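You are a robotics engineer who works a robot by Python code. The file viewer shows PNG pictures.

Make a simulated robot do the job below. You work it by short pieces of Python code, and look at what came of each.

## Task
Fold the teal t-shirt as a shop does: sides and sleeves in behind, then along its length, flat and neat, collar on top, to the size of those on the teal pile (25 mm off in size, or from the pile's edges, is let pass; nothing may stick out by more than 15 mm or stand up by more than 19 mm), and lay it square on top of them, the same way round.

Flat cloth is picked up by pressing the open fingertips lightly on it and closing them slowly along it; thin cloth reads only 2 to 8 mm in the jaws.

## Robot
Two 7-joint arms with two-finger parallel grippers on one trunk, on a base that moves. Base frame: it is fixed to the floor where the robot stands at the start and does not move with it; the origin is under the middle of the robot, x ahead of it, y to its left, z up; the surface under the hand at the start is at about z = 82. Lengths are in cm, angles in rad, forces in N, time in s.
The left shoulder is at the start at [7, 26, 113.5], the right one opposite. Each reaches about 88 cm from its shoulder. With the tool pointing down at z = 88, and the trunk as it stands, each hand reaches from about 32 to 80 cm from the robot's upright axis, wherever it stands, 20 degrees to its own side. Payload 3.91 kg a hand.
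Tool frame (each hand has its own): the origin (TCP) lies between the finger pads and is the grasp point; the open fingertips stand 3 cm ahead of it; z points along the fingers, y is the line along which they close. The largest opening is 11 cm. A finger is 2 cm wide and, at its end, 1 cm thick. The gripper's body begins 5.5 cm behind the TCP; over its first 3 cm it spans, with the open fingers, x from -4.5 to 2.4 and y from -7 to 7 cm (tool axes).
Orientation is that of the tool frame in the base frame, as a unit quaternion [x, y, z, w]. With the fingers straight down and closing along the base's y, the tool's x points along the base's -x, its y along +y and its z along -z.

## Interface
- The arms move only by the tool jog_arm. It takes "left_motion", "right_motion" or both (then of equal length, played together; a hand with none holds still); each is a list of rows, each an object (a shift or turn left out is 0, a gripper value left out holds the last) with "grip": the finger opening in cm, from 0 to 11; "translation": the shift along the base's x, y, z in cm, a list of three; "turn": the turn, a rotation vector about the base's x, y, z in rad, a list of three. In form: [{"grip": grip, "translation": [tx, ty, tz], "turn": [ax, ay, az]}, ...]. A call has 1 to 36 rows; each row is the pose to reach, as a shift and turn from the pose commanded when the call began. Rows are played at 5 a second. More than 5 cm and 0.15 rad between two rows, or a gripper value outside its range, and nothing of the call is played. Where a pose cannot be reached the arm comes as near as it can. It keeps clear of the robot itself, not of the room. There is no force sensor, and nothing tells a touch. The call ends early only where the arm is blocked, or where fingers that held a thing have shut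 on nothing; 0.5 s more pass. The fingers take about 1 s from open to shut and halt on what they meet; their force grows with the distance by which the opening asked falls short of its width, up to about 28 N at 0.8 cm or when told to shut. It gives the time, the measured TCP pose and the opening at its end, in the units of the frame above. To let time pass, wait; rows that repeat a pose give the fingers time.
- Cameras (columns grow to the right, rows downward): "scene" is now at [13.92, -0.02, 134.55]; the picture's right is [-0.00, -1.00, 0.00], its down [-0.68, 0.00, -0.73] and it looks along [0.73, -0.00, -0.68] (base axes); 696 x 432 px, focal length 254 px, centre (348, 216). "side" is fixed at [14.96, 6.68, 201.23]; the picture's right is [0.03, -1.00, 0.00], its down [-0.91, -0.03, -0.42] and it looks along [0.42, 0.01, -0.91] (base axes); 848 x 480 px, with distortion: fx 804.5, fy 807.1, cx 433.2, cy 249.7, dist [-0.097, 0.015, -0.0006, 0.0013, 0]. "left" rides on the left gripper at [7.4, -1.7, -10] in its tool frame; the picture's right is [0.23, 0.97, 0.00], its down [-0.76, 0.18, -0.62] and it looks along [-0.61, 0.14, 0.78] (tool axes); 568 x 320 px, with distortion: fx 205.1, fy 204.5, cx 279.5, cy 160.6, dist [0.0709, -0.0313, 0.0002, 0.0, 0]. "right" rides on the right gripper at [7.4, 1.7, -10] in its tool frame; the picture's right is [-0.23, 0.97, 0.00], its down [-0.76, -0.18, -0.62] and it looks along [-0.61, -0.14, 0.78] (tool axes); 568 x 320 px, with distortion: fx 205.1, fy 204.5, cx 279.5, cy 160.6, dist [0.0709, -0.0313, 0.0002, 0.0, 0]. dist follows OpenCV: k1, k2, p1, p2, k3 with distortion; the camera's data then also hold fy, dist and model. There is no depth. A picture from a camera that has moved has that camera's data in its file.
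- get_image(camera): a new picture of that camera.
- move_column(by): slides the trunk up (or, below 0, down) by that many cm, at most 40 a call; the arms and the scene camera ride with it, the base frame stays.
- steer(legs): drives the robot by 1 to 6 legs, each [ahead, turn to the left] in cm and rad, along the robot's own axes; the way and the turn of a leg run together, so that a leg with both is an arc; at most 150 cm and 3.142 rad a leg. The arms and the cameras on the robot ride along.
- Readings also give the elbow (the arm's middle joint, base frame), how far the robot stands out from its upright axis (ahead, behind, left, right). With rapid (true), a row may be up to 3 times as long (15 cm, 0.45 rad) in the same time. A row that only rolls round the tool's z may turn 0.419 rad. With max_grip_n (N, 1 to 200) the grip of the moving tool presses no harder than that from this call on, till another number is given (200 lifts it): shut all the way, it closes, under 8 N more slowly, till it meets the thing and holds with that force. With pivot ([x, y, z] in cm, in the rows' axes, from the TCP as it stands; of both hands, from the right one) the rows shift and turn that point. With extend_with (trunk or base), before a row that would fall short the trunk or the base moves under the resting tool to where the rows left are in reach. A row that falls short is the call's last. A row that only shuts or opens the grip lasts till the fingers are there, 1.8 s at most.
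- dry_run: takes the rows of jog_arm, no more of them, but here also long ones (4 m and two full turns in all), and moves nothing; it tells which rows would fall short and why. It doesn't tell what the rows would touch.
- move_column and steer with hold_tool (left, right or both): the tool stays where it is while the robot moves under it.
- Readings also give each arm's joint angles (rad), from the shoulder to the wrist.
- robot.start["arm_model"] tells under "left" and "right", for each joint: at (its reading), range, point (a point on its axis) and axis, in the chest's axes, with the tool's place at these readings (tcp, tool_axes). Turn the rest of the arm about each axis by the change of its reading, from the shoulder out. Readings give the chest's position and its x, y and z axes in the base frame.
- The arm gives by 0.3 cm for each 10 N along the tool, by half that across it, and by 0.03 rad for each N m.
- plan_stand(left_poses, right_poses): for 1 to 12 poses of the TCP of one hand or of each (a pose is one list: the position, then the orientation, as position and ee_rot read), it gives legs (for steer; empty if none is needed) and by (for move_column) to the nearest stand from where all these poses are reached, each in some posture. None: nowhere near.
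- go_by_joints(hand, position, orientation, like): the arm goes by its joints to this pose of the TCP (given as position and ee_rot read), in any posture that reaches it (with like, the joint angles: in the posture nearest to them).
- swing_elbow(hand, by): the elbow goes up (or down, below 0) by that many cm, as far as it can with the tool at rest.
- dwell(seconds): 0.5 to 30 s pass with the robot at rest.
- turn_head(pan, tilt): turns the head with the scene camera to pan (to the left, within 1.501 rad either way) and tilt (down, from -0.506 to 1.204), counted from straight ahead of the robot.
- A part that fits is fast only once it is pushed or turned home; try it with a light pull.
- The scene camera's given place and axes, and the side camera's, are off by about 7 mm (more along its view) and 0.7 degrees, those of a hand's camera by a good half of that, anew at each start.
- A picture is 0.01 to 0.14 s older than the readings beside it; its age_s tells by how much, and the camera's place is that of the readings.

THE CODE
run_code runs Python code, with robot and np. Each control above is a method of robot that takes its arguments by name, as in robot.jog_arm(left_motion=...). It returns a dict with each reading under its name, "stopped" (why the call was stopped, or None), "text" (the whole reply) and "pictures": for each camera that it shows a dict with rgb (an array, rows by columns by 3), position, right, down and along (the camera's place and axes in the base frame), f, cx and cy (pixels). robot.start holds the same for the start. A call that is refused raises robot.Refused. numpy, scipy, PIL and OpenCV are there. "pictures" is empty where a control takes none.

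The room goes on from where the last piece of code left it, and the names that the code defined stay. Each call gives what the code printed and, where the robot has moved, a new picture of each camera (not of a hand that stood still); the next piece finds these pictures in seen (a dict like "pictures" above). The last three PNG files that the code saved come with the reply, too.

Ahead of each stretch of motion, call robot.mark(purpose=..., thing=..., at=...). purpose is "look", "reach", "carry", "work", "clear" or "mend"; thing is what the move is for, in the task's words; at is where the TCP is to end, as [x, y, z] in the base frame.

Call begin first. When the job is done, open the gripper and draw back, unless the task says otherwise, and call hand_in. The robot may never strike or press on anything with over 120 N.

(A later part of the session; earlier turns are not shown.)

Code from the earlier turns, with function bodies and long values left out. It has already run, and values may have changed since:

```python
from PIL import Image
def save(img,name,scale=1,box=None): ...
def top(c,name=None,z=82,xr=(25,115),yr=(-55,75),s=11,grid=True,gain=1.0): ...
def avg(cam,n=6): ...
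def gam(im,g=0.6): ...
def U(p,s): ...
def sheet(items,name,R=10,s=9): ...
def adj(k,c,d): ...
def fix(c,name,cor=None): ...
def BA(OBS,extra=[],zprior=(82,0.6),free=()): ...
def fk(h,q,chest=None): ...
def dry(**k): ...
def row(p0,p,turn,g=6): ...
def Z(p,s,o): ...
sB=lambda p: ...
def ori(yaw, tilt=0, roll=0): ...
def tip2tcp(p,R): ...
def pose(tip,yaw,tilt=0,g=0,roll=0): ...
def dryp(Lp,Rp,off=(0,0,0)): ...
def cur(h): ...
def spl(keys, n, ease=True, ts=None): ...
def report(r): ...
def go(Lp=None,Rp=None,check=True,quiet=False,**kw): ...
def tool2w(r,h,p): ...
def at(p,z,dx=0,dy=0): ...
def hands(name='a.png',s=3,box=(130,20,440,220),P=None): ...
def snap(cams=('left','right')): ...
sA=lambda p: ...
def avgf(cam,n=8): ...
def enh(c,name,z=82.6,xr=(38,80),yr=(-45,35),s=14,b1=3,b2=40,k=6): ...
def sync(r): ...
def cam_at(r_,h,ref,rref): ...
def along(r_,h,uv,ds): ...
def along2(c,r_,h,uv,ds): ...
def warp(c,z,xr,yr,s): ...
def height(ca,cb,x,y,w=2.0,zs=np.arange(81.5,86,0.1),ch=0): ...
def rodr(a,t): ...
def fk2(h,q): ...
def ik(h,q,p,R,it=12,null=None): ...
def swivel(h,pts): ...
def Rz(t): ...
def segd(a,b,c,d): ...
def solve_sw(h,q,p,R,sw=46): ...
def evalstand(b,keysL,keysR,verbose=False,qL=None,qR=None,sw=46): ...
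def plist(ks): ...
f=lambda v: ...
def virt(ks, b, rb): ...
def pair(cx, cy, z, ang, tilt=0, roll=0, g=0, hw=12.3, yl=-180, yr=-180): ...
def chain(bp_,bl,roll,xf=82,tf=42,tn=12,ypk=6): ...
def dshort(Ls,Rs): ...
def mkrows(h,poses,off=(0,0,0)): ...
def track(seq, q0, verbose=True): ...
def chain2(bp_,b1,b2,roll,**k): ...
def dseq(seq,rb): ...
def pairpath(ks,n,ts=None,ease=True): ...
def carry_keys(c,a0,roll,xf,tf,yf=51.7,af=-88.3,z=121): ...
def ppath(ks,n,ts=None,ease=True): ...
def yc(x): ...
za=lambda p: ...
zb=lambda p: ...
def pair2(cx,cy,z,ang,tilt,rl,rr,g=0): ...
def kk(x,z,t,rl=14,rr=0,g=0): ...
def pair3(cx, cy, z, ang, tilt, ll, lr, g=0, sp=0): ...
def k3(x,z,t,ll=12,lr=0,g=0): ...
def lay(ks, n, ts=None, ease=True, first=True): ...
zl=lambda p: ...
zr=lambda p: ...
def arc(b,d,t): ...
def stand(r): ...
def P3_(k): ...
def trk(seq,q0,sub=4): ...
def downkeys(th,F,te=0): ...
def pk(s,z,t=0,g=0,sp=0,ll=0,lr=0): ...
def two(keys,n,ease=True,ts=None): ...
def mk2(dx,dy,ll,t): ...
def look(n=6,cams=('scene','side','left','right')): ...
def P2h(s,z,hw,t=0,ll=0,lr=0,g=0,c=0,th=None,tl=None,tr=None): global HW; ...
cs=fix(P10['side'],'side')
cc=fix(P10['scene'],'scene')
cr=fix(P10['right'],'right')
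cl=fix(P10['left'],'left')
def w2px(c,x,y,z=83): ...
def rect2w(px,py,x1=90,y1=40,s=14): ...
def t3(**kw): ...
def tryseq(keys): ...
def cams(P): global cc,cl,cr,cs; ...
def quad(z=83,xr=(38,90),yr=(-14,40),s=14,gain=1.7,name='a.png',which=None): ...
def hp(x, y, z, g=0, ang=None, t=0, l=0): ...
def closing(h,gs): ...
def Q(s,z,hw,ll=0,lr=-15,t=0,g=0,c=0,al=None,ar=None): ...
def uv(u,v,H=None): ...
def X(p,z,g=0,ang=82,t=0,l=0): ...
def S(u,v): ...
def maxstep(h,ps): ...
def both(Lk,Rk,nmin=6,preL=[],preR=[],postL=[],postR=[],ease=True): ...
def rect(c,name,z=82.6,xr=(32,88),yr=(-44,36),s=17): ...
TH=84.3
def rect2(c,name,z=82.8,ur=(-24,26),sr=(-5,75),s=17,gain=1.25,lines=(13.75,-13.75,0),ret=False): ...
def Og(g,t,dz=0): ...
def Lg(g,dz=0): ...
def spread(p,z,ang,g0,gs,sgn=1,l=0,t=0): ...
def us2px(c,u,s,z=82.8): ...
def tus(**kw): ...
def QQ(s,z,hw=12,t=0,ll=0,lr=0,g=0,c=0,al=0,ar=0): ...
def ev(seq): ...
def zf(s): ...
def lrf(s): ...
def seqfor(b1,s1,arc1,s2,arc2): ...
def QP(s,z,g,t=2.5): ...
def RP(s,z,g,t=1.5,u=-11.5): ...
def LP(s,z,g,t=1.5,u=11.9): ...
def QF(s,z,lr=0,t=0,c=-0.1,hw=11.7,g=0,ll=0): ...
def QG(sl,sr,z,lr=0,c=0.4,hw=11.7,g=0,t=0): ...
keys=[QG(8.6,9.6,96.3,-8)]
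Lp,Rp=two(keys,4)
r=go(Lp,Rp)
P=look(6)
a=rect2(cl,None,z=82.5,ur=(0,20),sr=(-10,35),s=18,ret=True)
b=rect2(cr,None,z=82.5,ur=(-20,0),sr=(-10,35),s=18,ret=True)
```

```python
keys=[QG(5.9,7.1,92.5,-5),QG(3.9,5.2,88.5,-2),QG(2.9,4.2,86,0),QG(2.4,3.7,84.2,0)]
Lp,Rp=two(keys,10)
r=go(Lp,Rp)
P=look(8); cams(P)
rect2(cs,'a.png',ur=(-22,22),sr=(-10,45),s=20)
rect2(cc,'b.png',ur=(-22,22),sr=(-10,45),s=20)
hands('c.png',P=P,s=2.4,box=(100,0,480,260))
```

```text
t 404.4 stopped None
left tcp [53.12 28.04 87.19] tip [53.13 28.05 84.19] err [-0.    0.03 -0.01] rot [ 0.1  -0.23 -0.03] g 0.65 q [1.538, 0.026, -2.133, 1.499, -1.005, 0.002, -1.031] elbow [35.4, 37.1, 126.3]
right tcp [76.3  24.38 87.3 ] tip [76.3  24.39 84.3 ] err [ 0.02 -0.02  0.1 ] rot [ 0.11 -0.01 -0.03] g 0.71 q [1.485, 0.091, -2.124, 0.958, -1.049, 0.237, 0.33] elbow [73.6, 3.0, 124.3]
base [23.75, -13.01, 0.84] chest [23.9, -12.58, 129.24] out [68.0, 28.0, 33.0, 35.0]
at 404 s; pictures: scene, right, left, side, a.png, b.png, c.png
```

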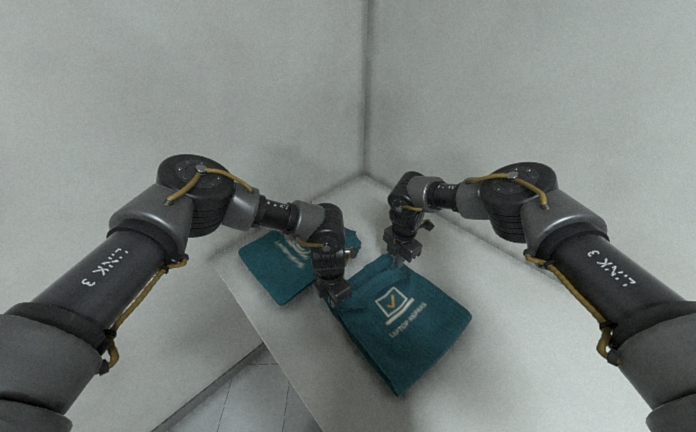

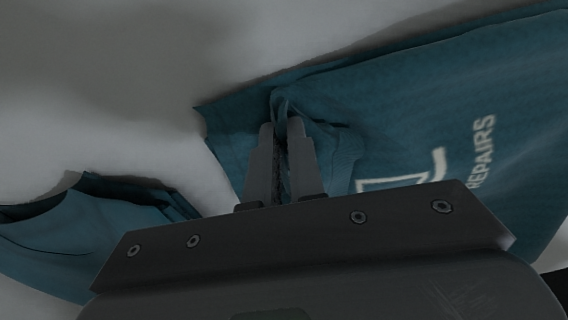

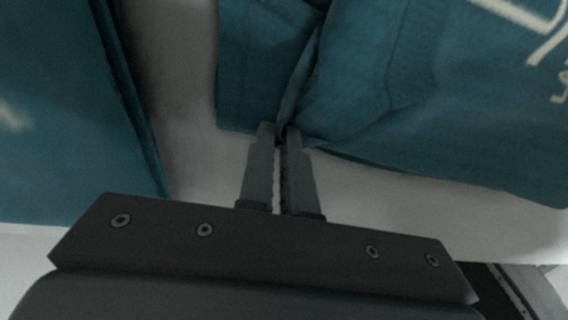

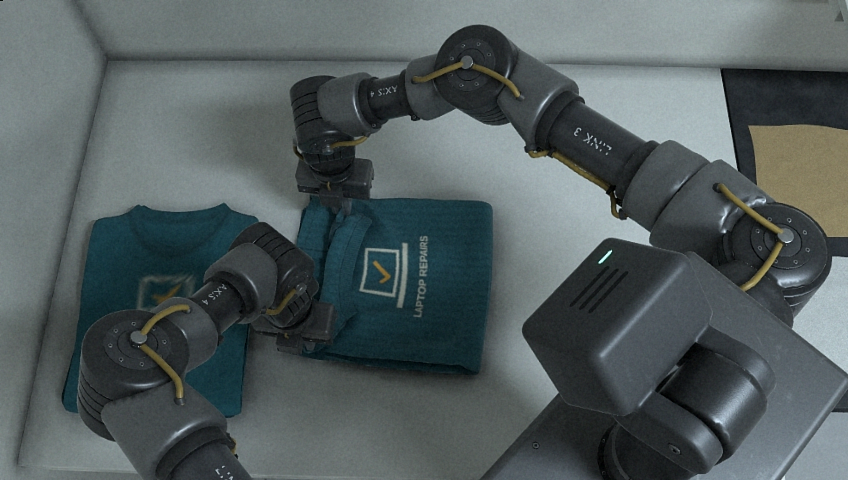

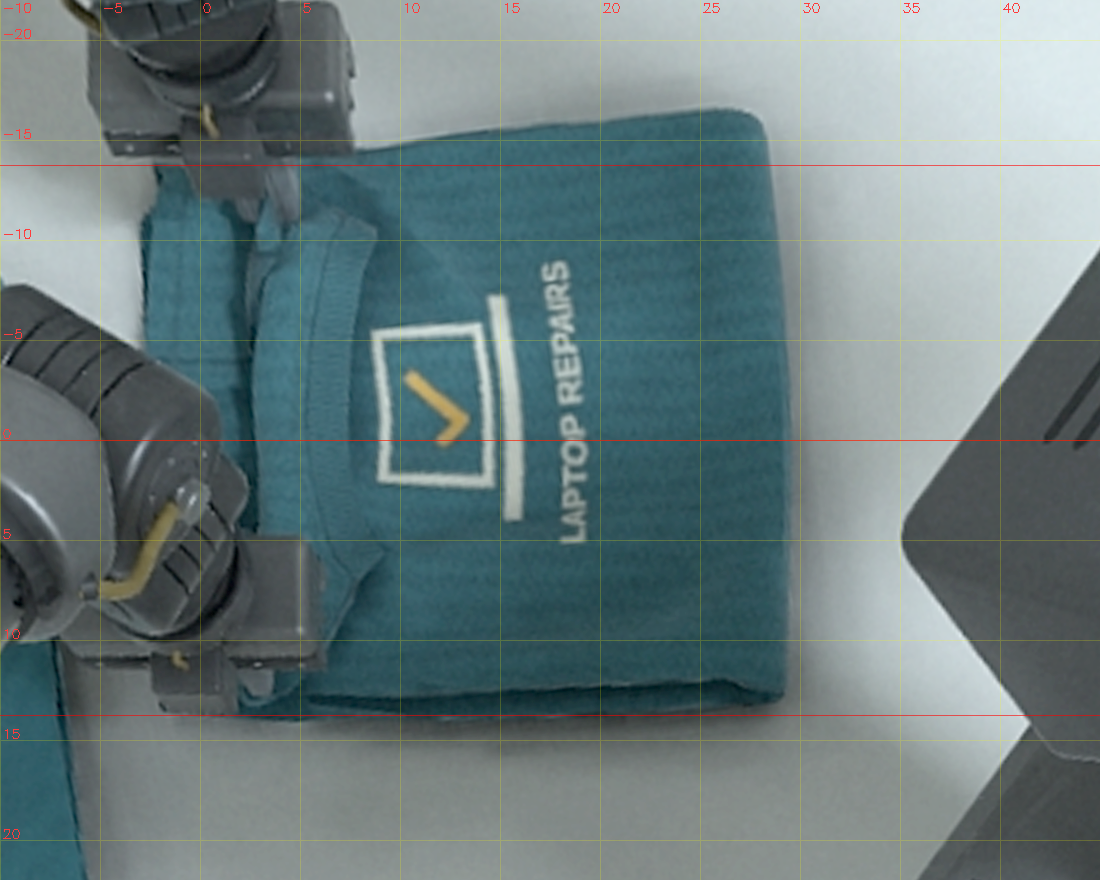

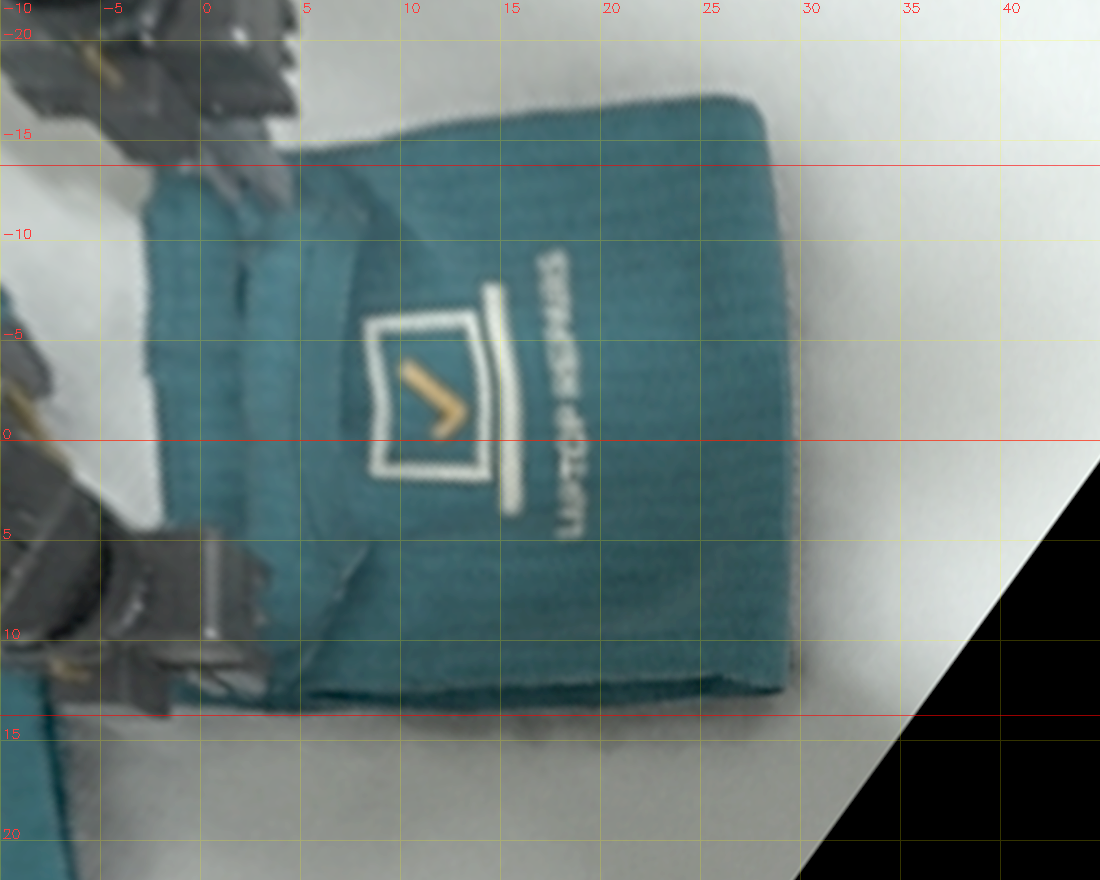

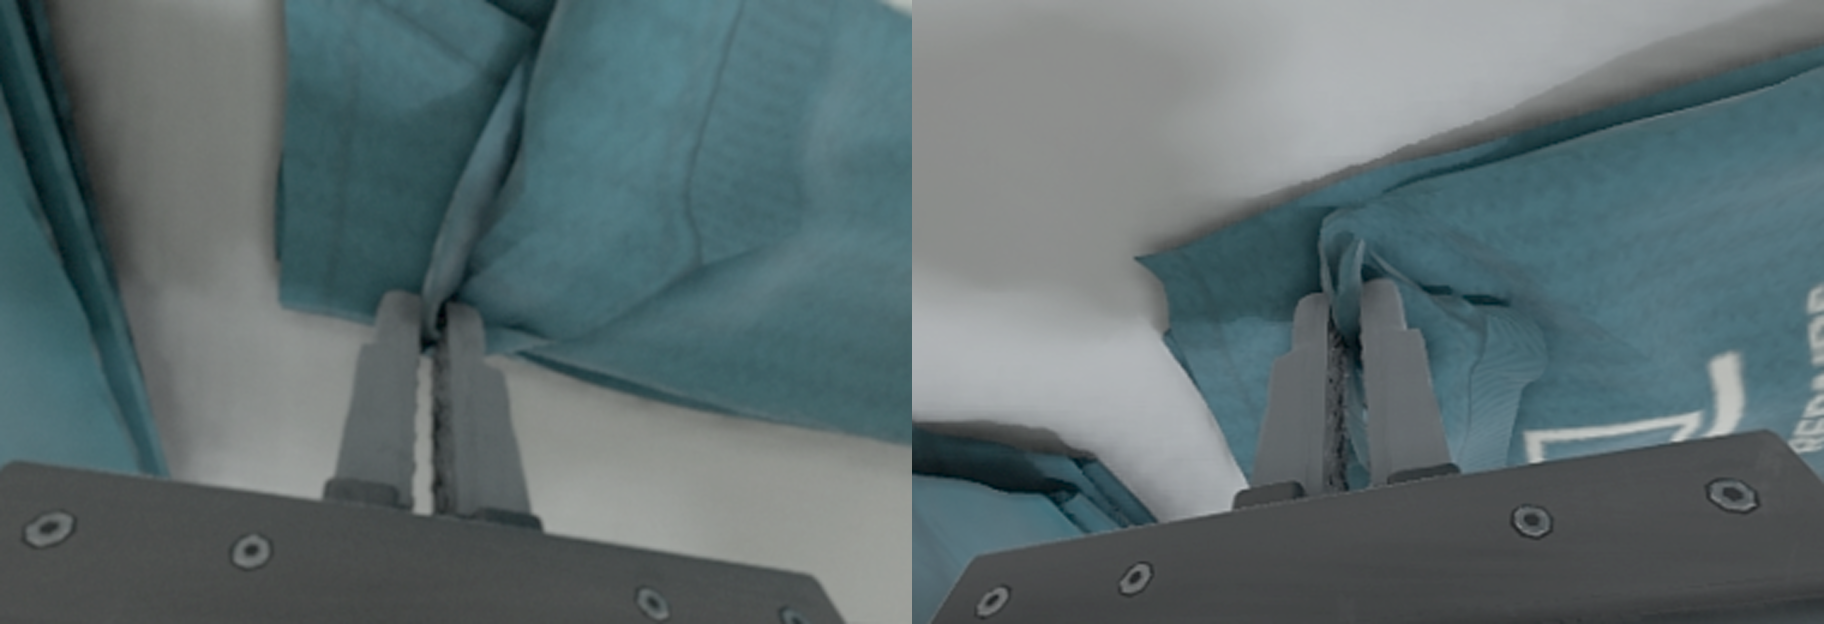

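```python
P=look(14); cams(P)
kw=dict(ur=(-17,17),sr=(-5,21),s=24,ret=True,gain=1.6)
Image.fromarray(np.hstack([rect2(cs,None,**kw),rect2(cc,None,**kw)])).save('a.png')
Image.fromarray(np.hstack([rect2(cl,None,**kw),rect2(cr,None,**kw)])).save('b.png')
```

```text
at 404 s; pictures: a.png, b.png
```

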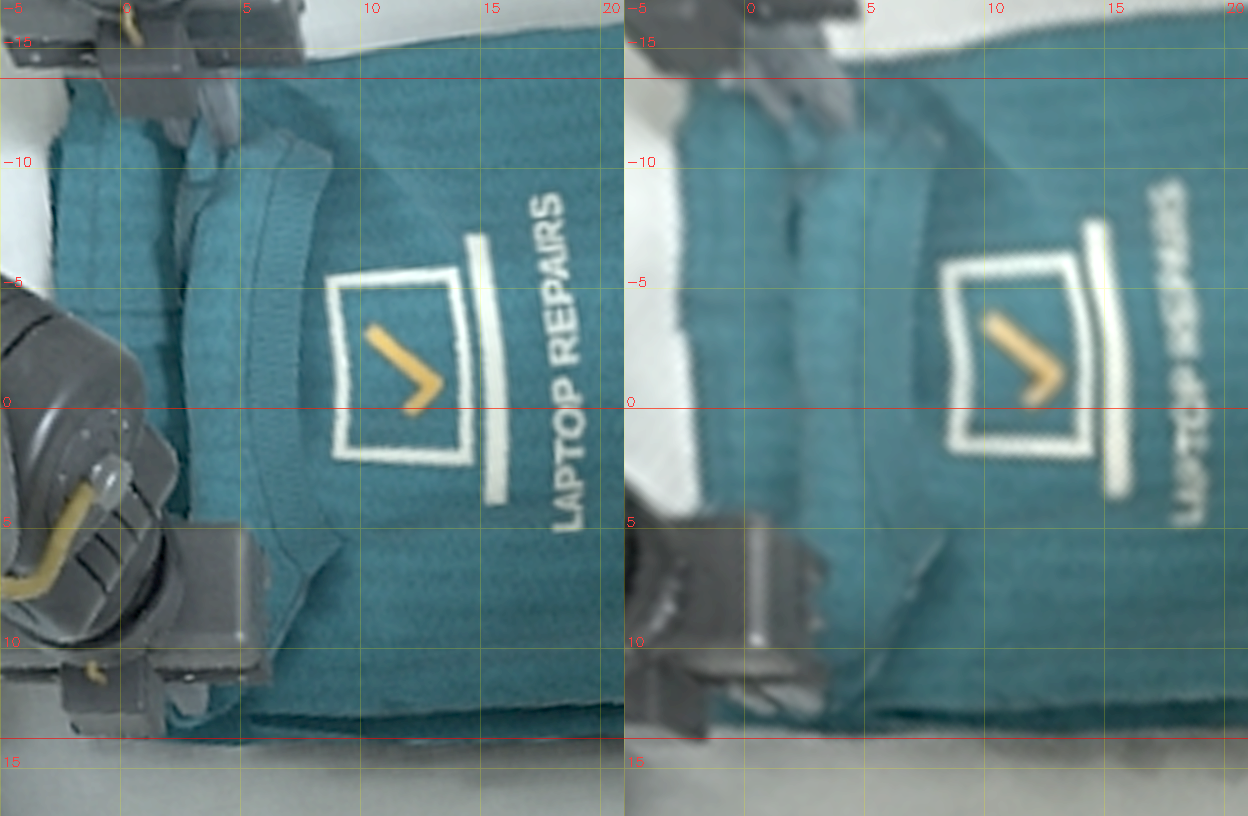

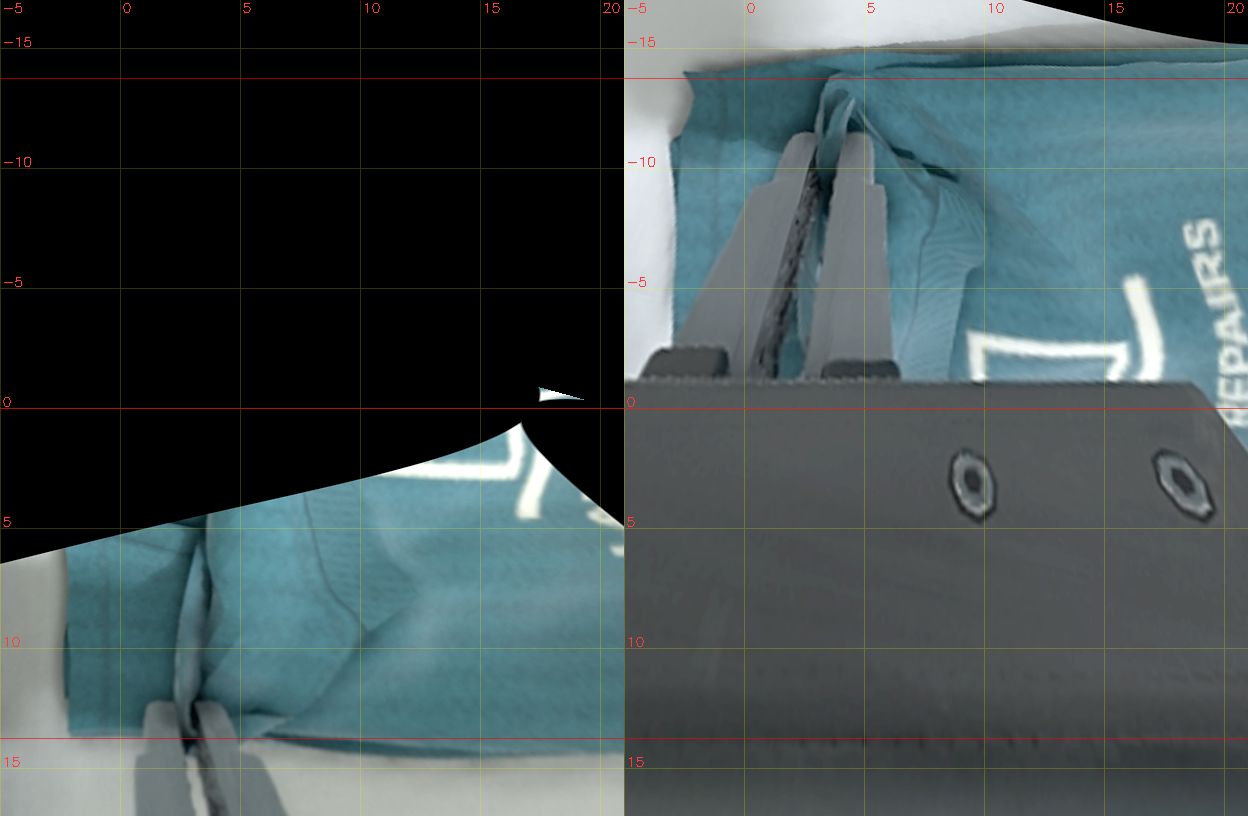

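```python
def pu(x,y,second=False,s=24,ur0=-17,sr0=-5,w=624):
    if second: x-=w
    return (ur0+y/s, sr0+x/s)
print('near collar tip',tus(cs=pu(345,546),cl=pu(418,597)))
print('near collar seam end',tus(cs=pu(304,573),cl=pu(360,635)))
print('far collar tip',tus(cs=pu(333,155),cr=pu(983,232,1)))
print('logo top far corner',tus(cs=pu(327,277),cr=pu(967,331,1)))
print('logo bottom far corner',tus(cs=pu(457,267),cr=pu(1128,343,1)))
print('bar far end',tus(cs=pu(475,235),cr=pu(1134,277,1)))
print('bar near end',tus(cs=pu(496,503),cl=pu(527,517)))
print('logo bottom near corner',tus(cs=pu(473,465),cl=pu(521,477)))
print('text S',tus(cs=pu(547,196),cr=pu(1200,221,1)))
```

```text
near collar tip (array([ 7.05,  9.8 , 86.11]), [[-0.5, 0.7], [3.0, -1.6]])
near collar seam end (array([ 8.21,  8.05, 86.08]), [[-1.2, 1.1], [4.7, -2.2]])
far collar tip (array([-9.31,  9.22, 85.28]), [[-0.2, 0.0], [0.5, -0.2]])
logo top far corner (array([-4.79,  8.88, 84.29]), [[0.1, -0.0], [-0.2, 0.1]])
logo bottom far corner (array([-4.99, 14.38, 84.9 ]), [[0.7, -0.3], [-1.7, 0.6]])
bar far end (array([-6.66, 15.07, 84.18]), [[0.9, -0.4], [-2.5, 1.0]])
bar near end (array([ 4.47, 15.75, 83.91]), [[-0.2, 0.6], [2.1, -1.3]])
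logo bottom near corner (array([ 3.06, 14.87, 84.46]), [[-0.1, 0.3], [0.9, -0.6]])
text S (array([-8.47, 17.97, 83.77]), [[0.7, -0.5], [-2.4, 1.2]])
at 404 s; pictures: none, as the robot has not moved
```

```python
robot.mark(purpose="work",thing="teal t-shirt: lay the shoulders and collar out flat",at=[*S(12,-3).round(1).tolist(),89.0])
ks=[QG(2.3,3.6,83.8,t=3),QG(2.2,3.5,83.6,t=6),QG(1.7,3.0,83.65,t=8,g=1.6),QG(1.2,2.5,83.7,t=8,g=2.5),QG(0.3,1.3,83.7,t=8,g=2.5),QG(-0.8,-0.2,83.65,t=8,g=2.5),QG(-1.9,-1.8,83.6,t=8,g=2.5),QG(-2.7,-3.2,83.6,t=8,g=2.5),QG(-3.1,-4.0,84.2,t=8,g=2.5),QG(-2.9,-3.8,86.5,t=8,g=2.5),QG(-0.5,-1,89,t=6,g=1.5),QG(3,3,90.5,t=4,g=1.3,hw=11)]
r=go([k[0] for k in ks],[k[1] for k in ks])
P=look(8); cams(P)
kw=dict(ur=(-18,18),sr=(-9,21),s=22,ret=True,gain=1.6)
Image.fromarray(np.hstack([rect2(cs,None,**kw),rect2(cc,None,**kw)])).save('a.png')
Image.fromarray(np.hstack([rect2(cl,None,**kw),rect2(cr,None,**kw)])).save('b.png')
```

```text
t 408.2 stopped None
left tcp [53.78 27.16 93.53] tip [53.8  27.38 90.54] err [0.04 0.02 0.04] rot [ 0.13 -0.04 -0.04] g 1.33 q [1.632, 0.017, -2.021, 1.607, -1.161, -0.012, -0.93] elbow [35.8, 36.8, 130.2]
right tcp [75.61 24.9  93.52] tip [75.63 25.12 90.53] err [-0.02 -0.05  0.03] rot [ 0.13 -0.04 -0.04] g 1.26 q [1.597, 0.178, -2.039, 1.18, -1.082, 0.166, 0.424] elbow [76.0, 1.0, 128.8]
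base [23.75, -13.01, 0.84] chest [23.92, -12.61, 129.23] out [68.0, 28.0, 33.0, 38.0]
at 408 s; pictures: scene, right, left, side, a.png, b.png
```

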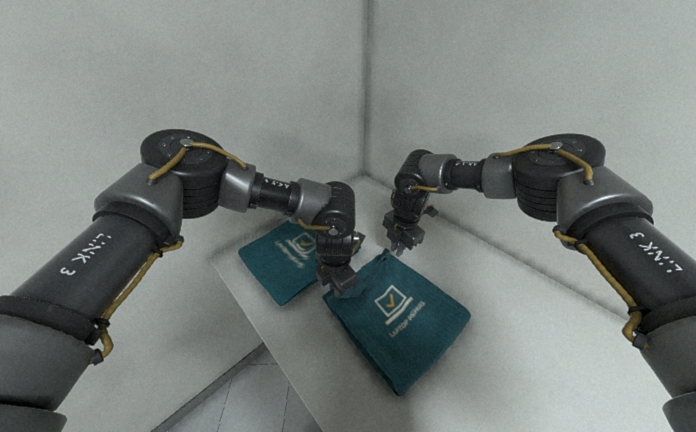

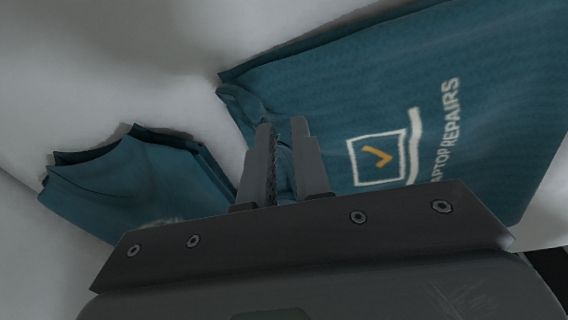

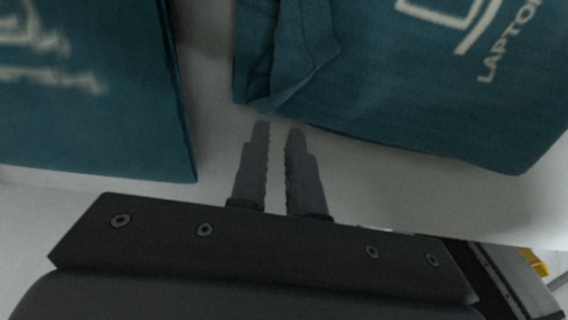

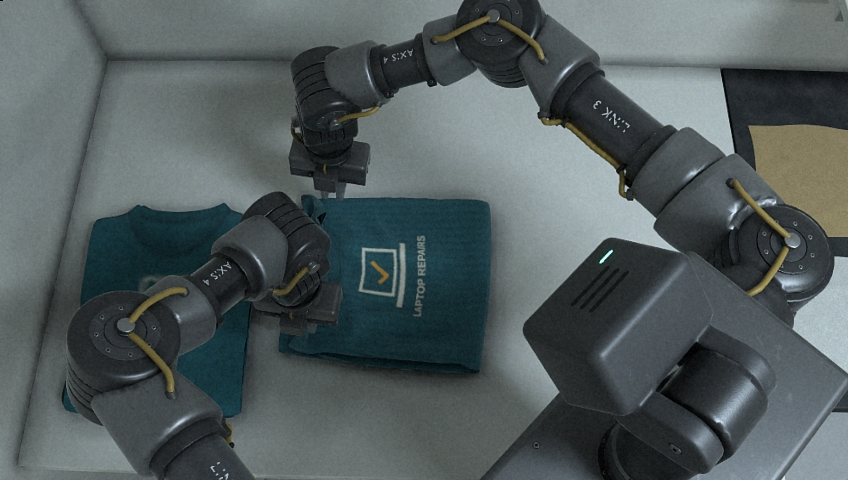

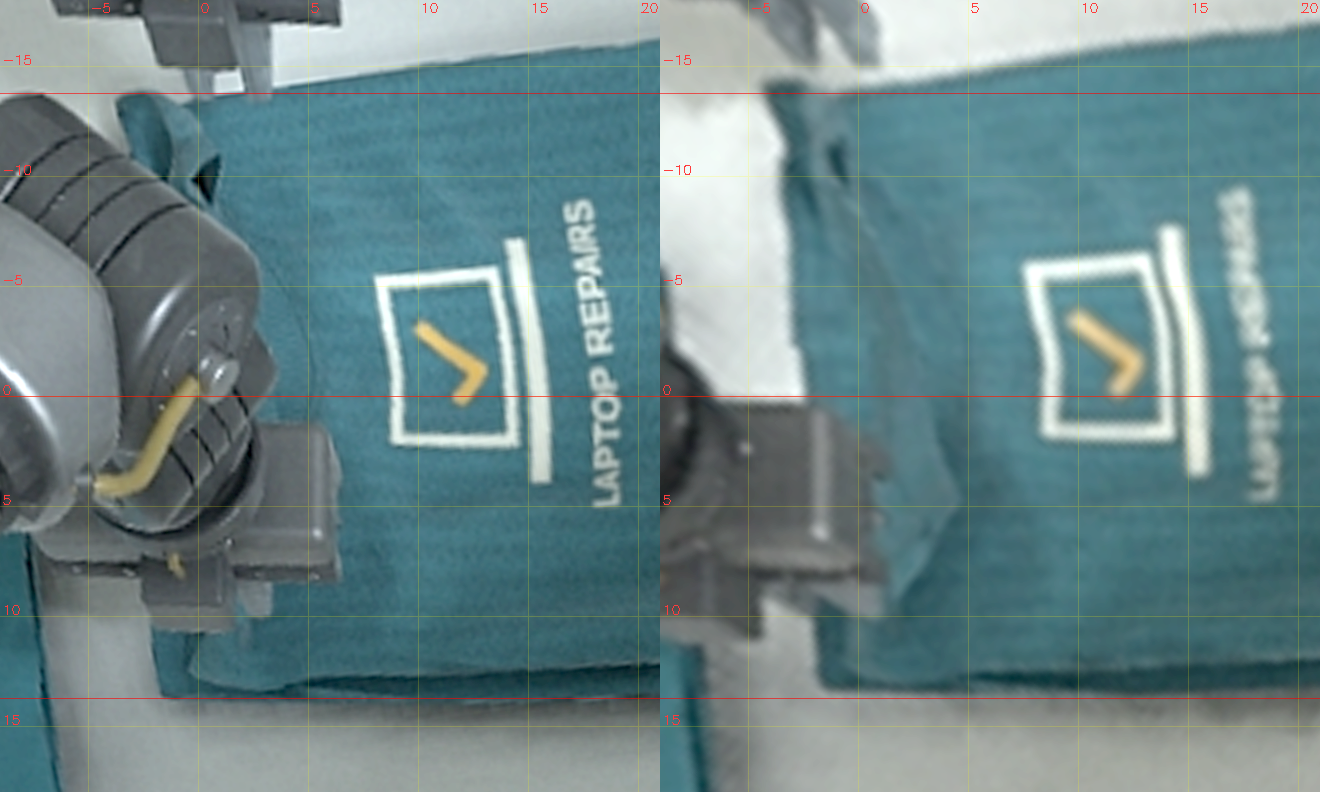

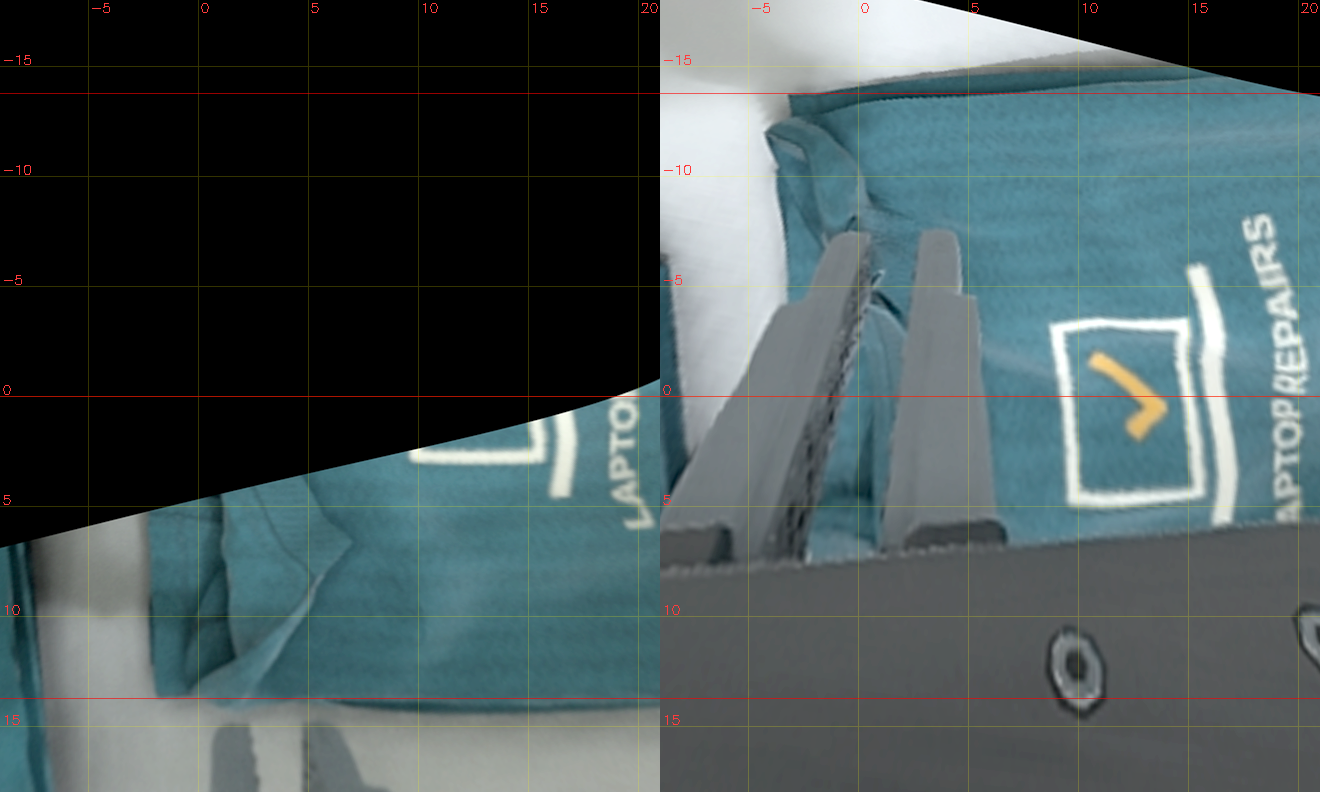

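```python
P=look(14); cams(P)
save(gam(np.clip(P['right']['rgb']*1.8,0,255)),'a.png',8,(190,50,360,215))
save(gam(np.clip(P['left']['rgb']*1.8,0,255)),'b.png',7,(190,0,390,150))
save(gam(np.clip(P['scene']['rgb']*1.8,0,255)),'c.png',11,(310,235,420,335))
print('near tip',tus(cl=(6.7,7.05),cc=(5.0,4.7)))
```

```text
near tip (array([ 6.24,  6.25, 86.28]), [[0.0, -0.0], [-0.0, 0.0]])
at 408 s; pictures: a.png, b.png, c.png
```

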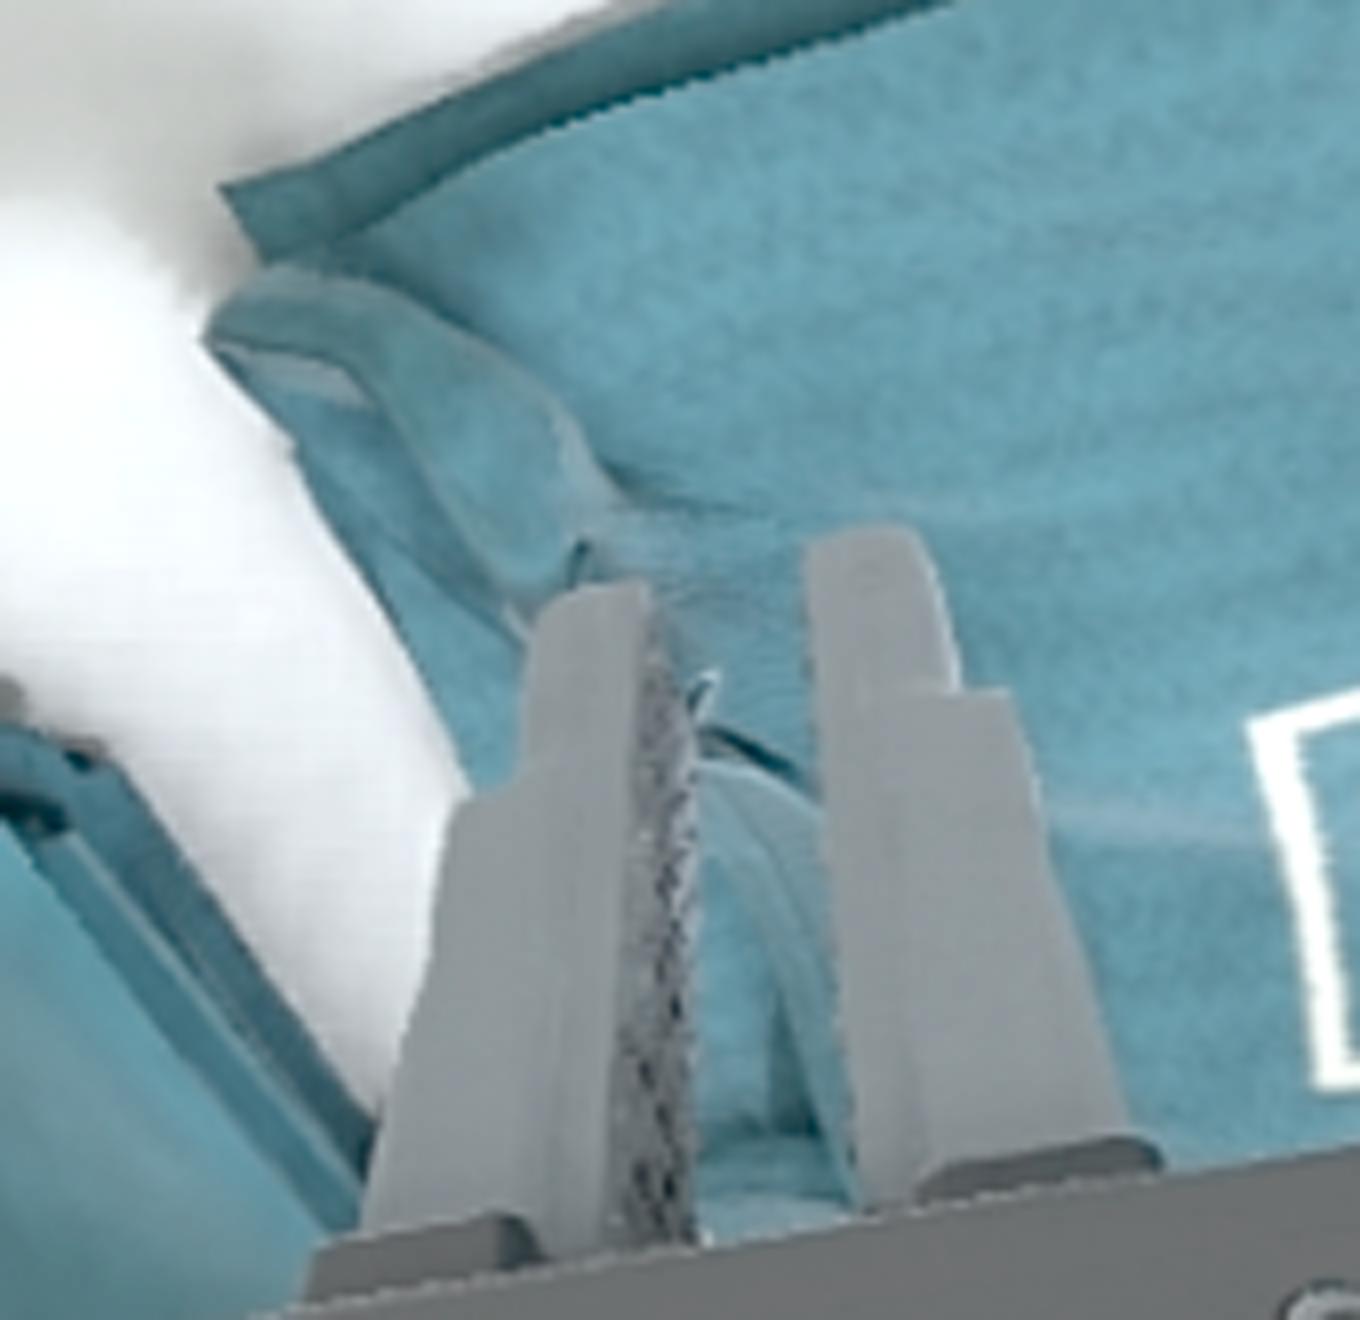

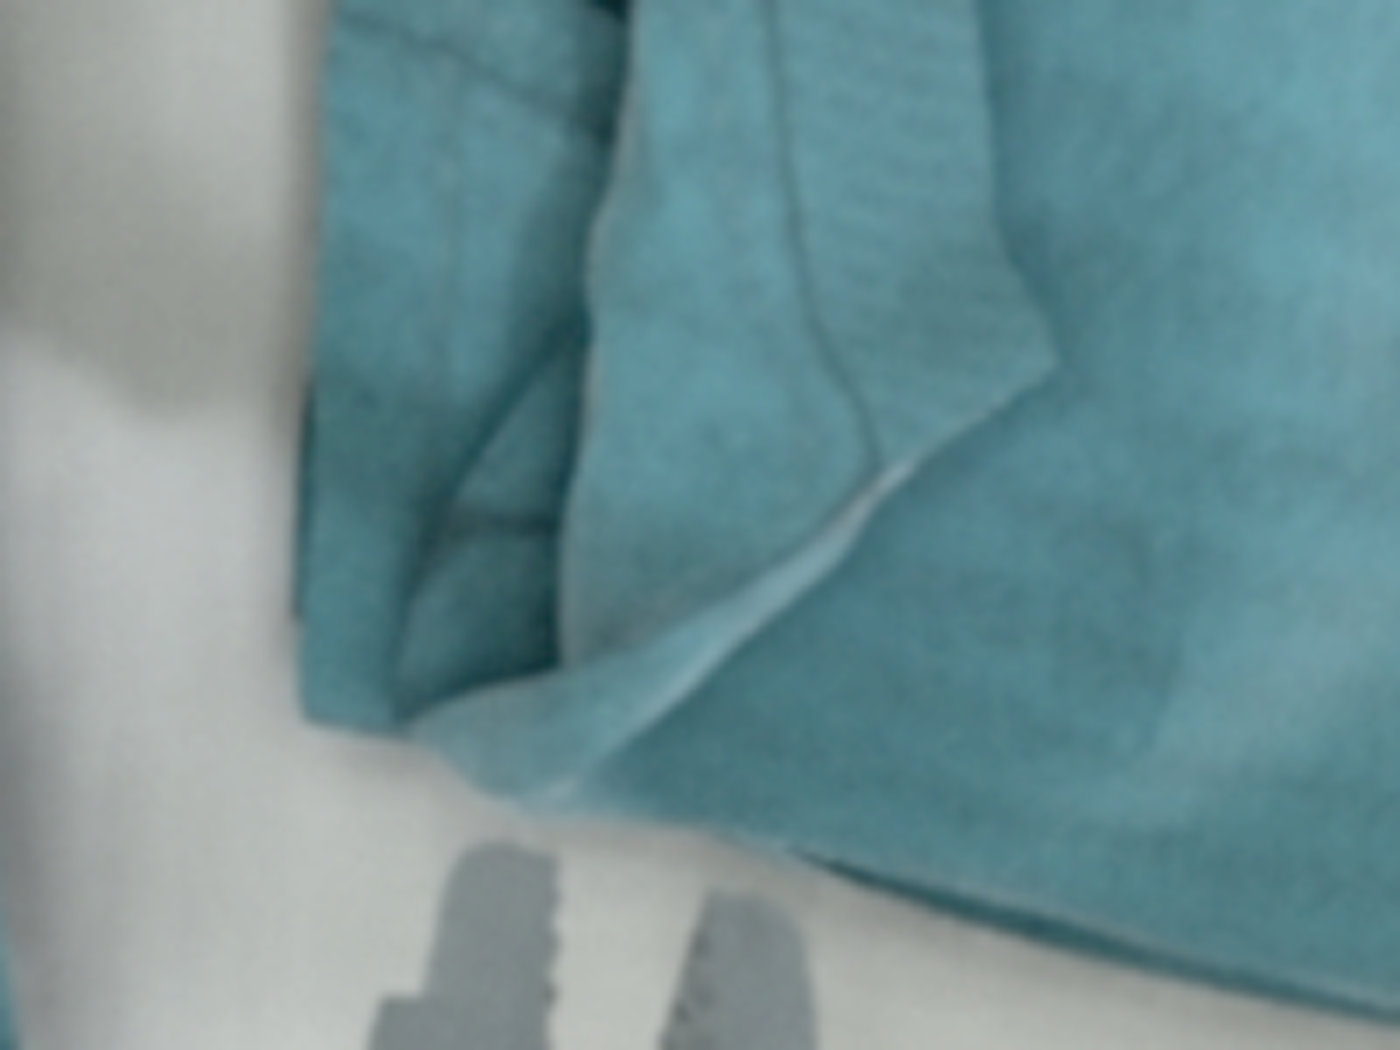

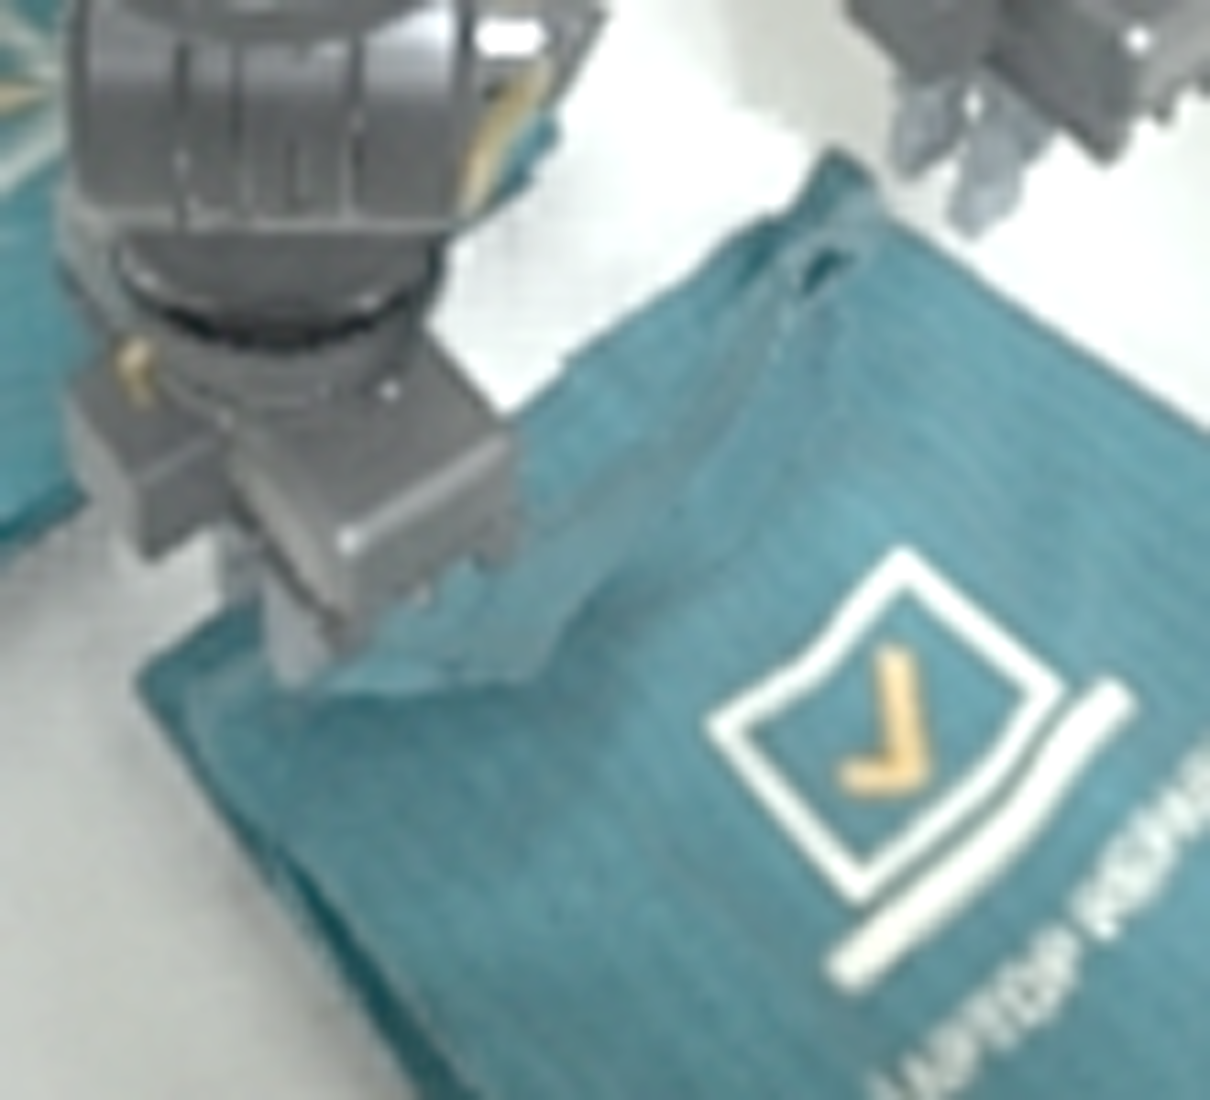

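```python
def SW(sl,sr,zl,zr,tl=-15,tr=-8,ll=-14,lr=0,ul=6.8,ur=-8.3,g=0.0):
    return [X(S(ul,sl),zl,g,ang=TH-90,t=tl,l=ll),X(S(ur,sr),zr,g,ang=TH-90,t=tr,l=lr)]
k1=[SW(8.5,5.8,88.5,88.5,tl=-8,tr=-4,ll=-10,ul=7.6,ur=-8.8),SW(9.6,6.0,85.3,85.0)]
Lp,Rp=two(k1,7)
ks=[SW(8.0,4.8,85.1,84.8),SW(6.0,3.2,85.0,84.7),SW(4.0,1.6,84.9,84.6),SW(2.0,0,84.6,84.3),SW(0,-1.5,84.3,84.0),SW(-1.7,-3.0,84.0,83.8),SW(-3.0,-4.4,83.8,83.7),SW(-3.3,-5.0,84.3,84.2),SW(-2.8,-4.6,86.5,86.5),SW(0,-1.5,89.5,89.5,tl=-9,tr=-5,ll=-10),SW(4,3,91,91,tl=-4,tr=-2,ll=-6,ul=8,ur=-9.5)]
Lp+=[k[0] for k in ks]; Rp+=[k[1] for k in ks]
print(maxstep('left',Lp),maxstep('right',Rp)); print(dshort(Lp,Rp))
```

```text
(np.float64(4.637932800095687), 0.12583978165866772) (np.float64(5.0402730261348925), 0.05235987755982988)
right: row 11, 12, 13, 14, 15, 16 (row 11: joint 3 at its end; short by 0.9 cm and 0.0
at 408 s; pictures: scene, side
```

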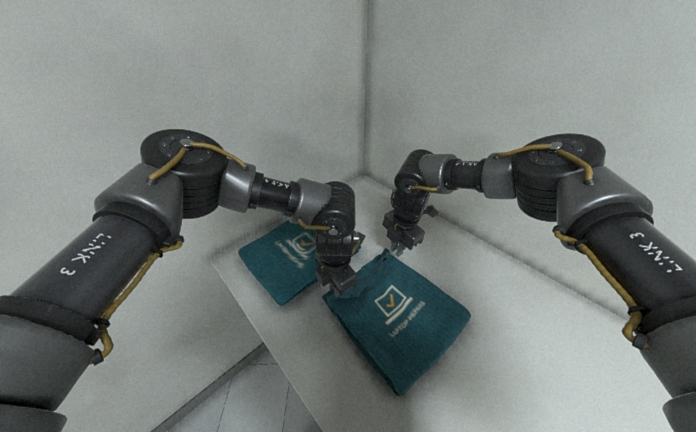

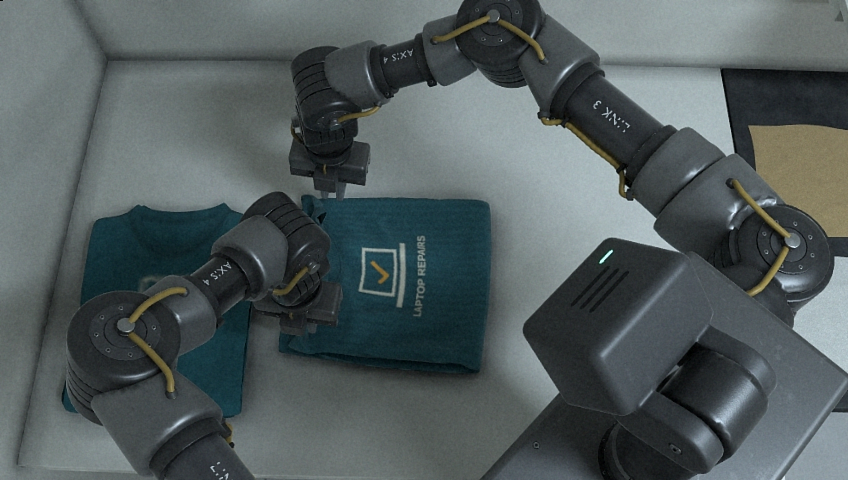

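```python
def plan_sw(tr):
    k1=[SW(8.5,5.8,88.5,88.5,tl=-8,tr=3,ll=-10,ul=7.6,ur=-8.8),SW(9.6,6.0,85.3,85.0,tr=2)]
    Lp,Rp=two(k1,7)
    ks=[SW(8.0,4.8,85.1,84.8,tr=2),SW(6.0,3.2,85.0,84.7,tr=3),SW(4.0,1.6,84.9,84.6,tr=tr*.6),SW(2.0,0,84.6,84.3,tr=tr*.8),SW(0,-1.5,84.3,84.0,tr=tr),SW(-1.7,-3.0,84.0,83.8,tr=tr),SW(-3.0,-4.4,83.8,83.7,tr=tr),SW(-3.3,-5.0,84.3,84.2,tr=tr),SW(-2.8,-4.6,86.5,86.5,tr=tr),SW(-0.5,-2.2,89.3,89.3,tl=-10,tr=tr,ll=-11),SW(2.5,1.0,91,91,tl=-6,tr=tr*.6,ll=-8,ul=7.5,ur=-9),SW(6,4.5,92,92,tl=-2,tr=tr*.3,ll=-5,ul=8.2,ur=-9.6)]
    return Lp+[k[0] for k in ks],Rp+[k[1] for k in ks]
for tr in (6,9,12):
    Lp,Rp=plan_sw(tr); d=dshort(Lp,Rp); print(tr,d,maxstep('left',Lp),maxstep('right',Rp))
    if 'every' in d: break
if 'every' in d:
    r=go(Lp,Rp)
    P=look(8); cams(P)
    kw=dict(ur=(-18,18),sr=(-9,21),s=22,ret=True,gain=1.6)
    Image.fromarray(np.hstack([rect2(cs,None,**kw),rect2(cc,None,**kw)])).save('a.png')
    Image.fromarray(np.hstack([rect2(cl,None,**kw),rect2(cr,None,**kw)])).save('b.png')
```

```text
6 every row is in reach (np.float64(3.8855569283182314), 0.10176075926737346) (np.float64(3.687817782917155), 0.04188790204786395)
t 413.4 stopped None
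left tcp [56.49 24.05 95.1 ] tip [56.75 23.93 92.11] err [ 0.1  -0.12  0.11] rot [ 0.17 -0.27  0.  ] g 0.0 q [1.637, 0.021, -1.962, 1.611, -1.087, 0.021, -0.925] elbow [35.8, 36.9, 130.4]
right tcp [74.54 23.53 94.95] tip [74.55 23.63 91.95] err [ 0.04 -0.15 -0.05] rot [ 0.15 -0.03 -0.15] g 0.0 q [1.606, 0.202, -1.967, 1.248, -1.18, 0.138, 0.445] elbow [76.6, 0.4, 129.2]
base [23.75, -13.01, 0.84] chest [23.93, -12.6, 129.09] out [66.0, 28.0, 33.0, 39.0]
at 413 s; pictures: scene, right, left, side, a.png, b.png
```

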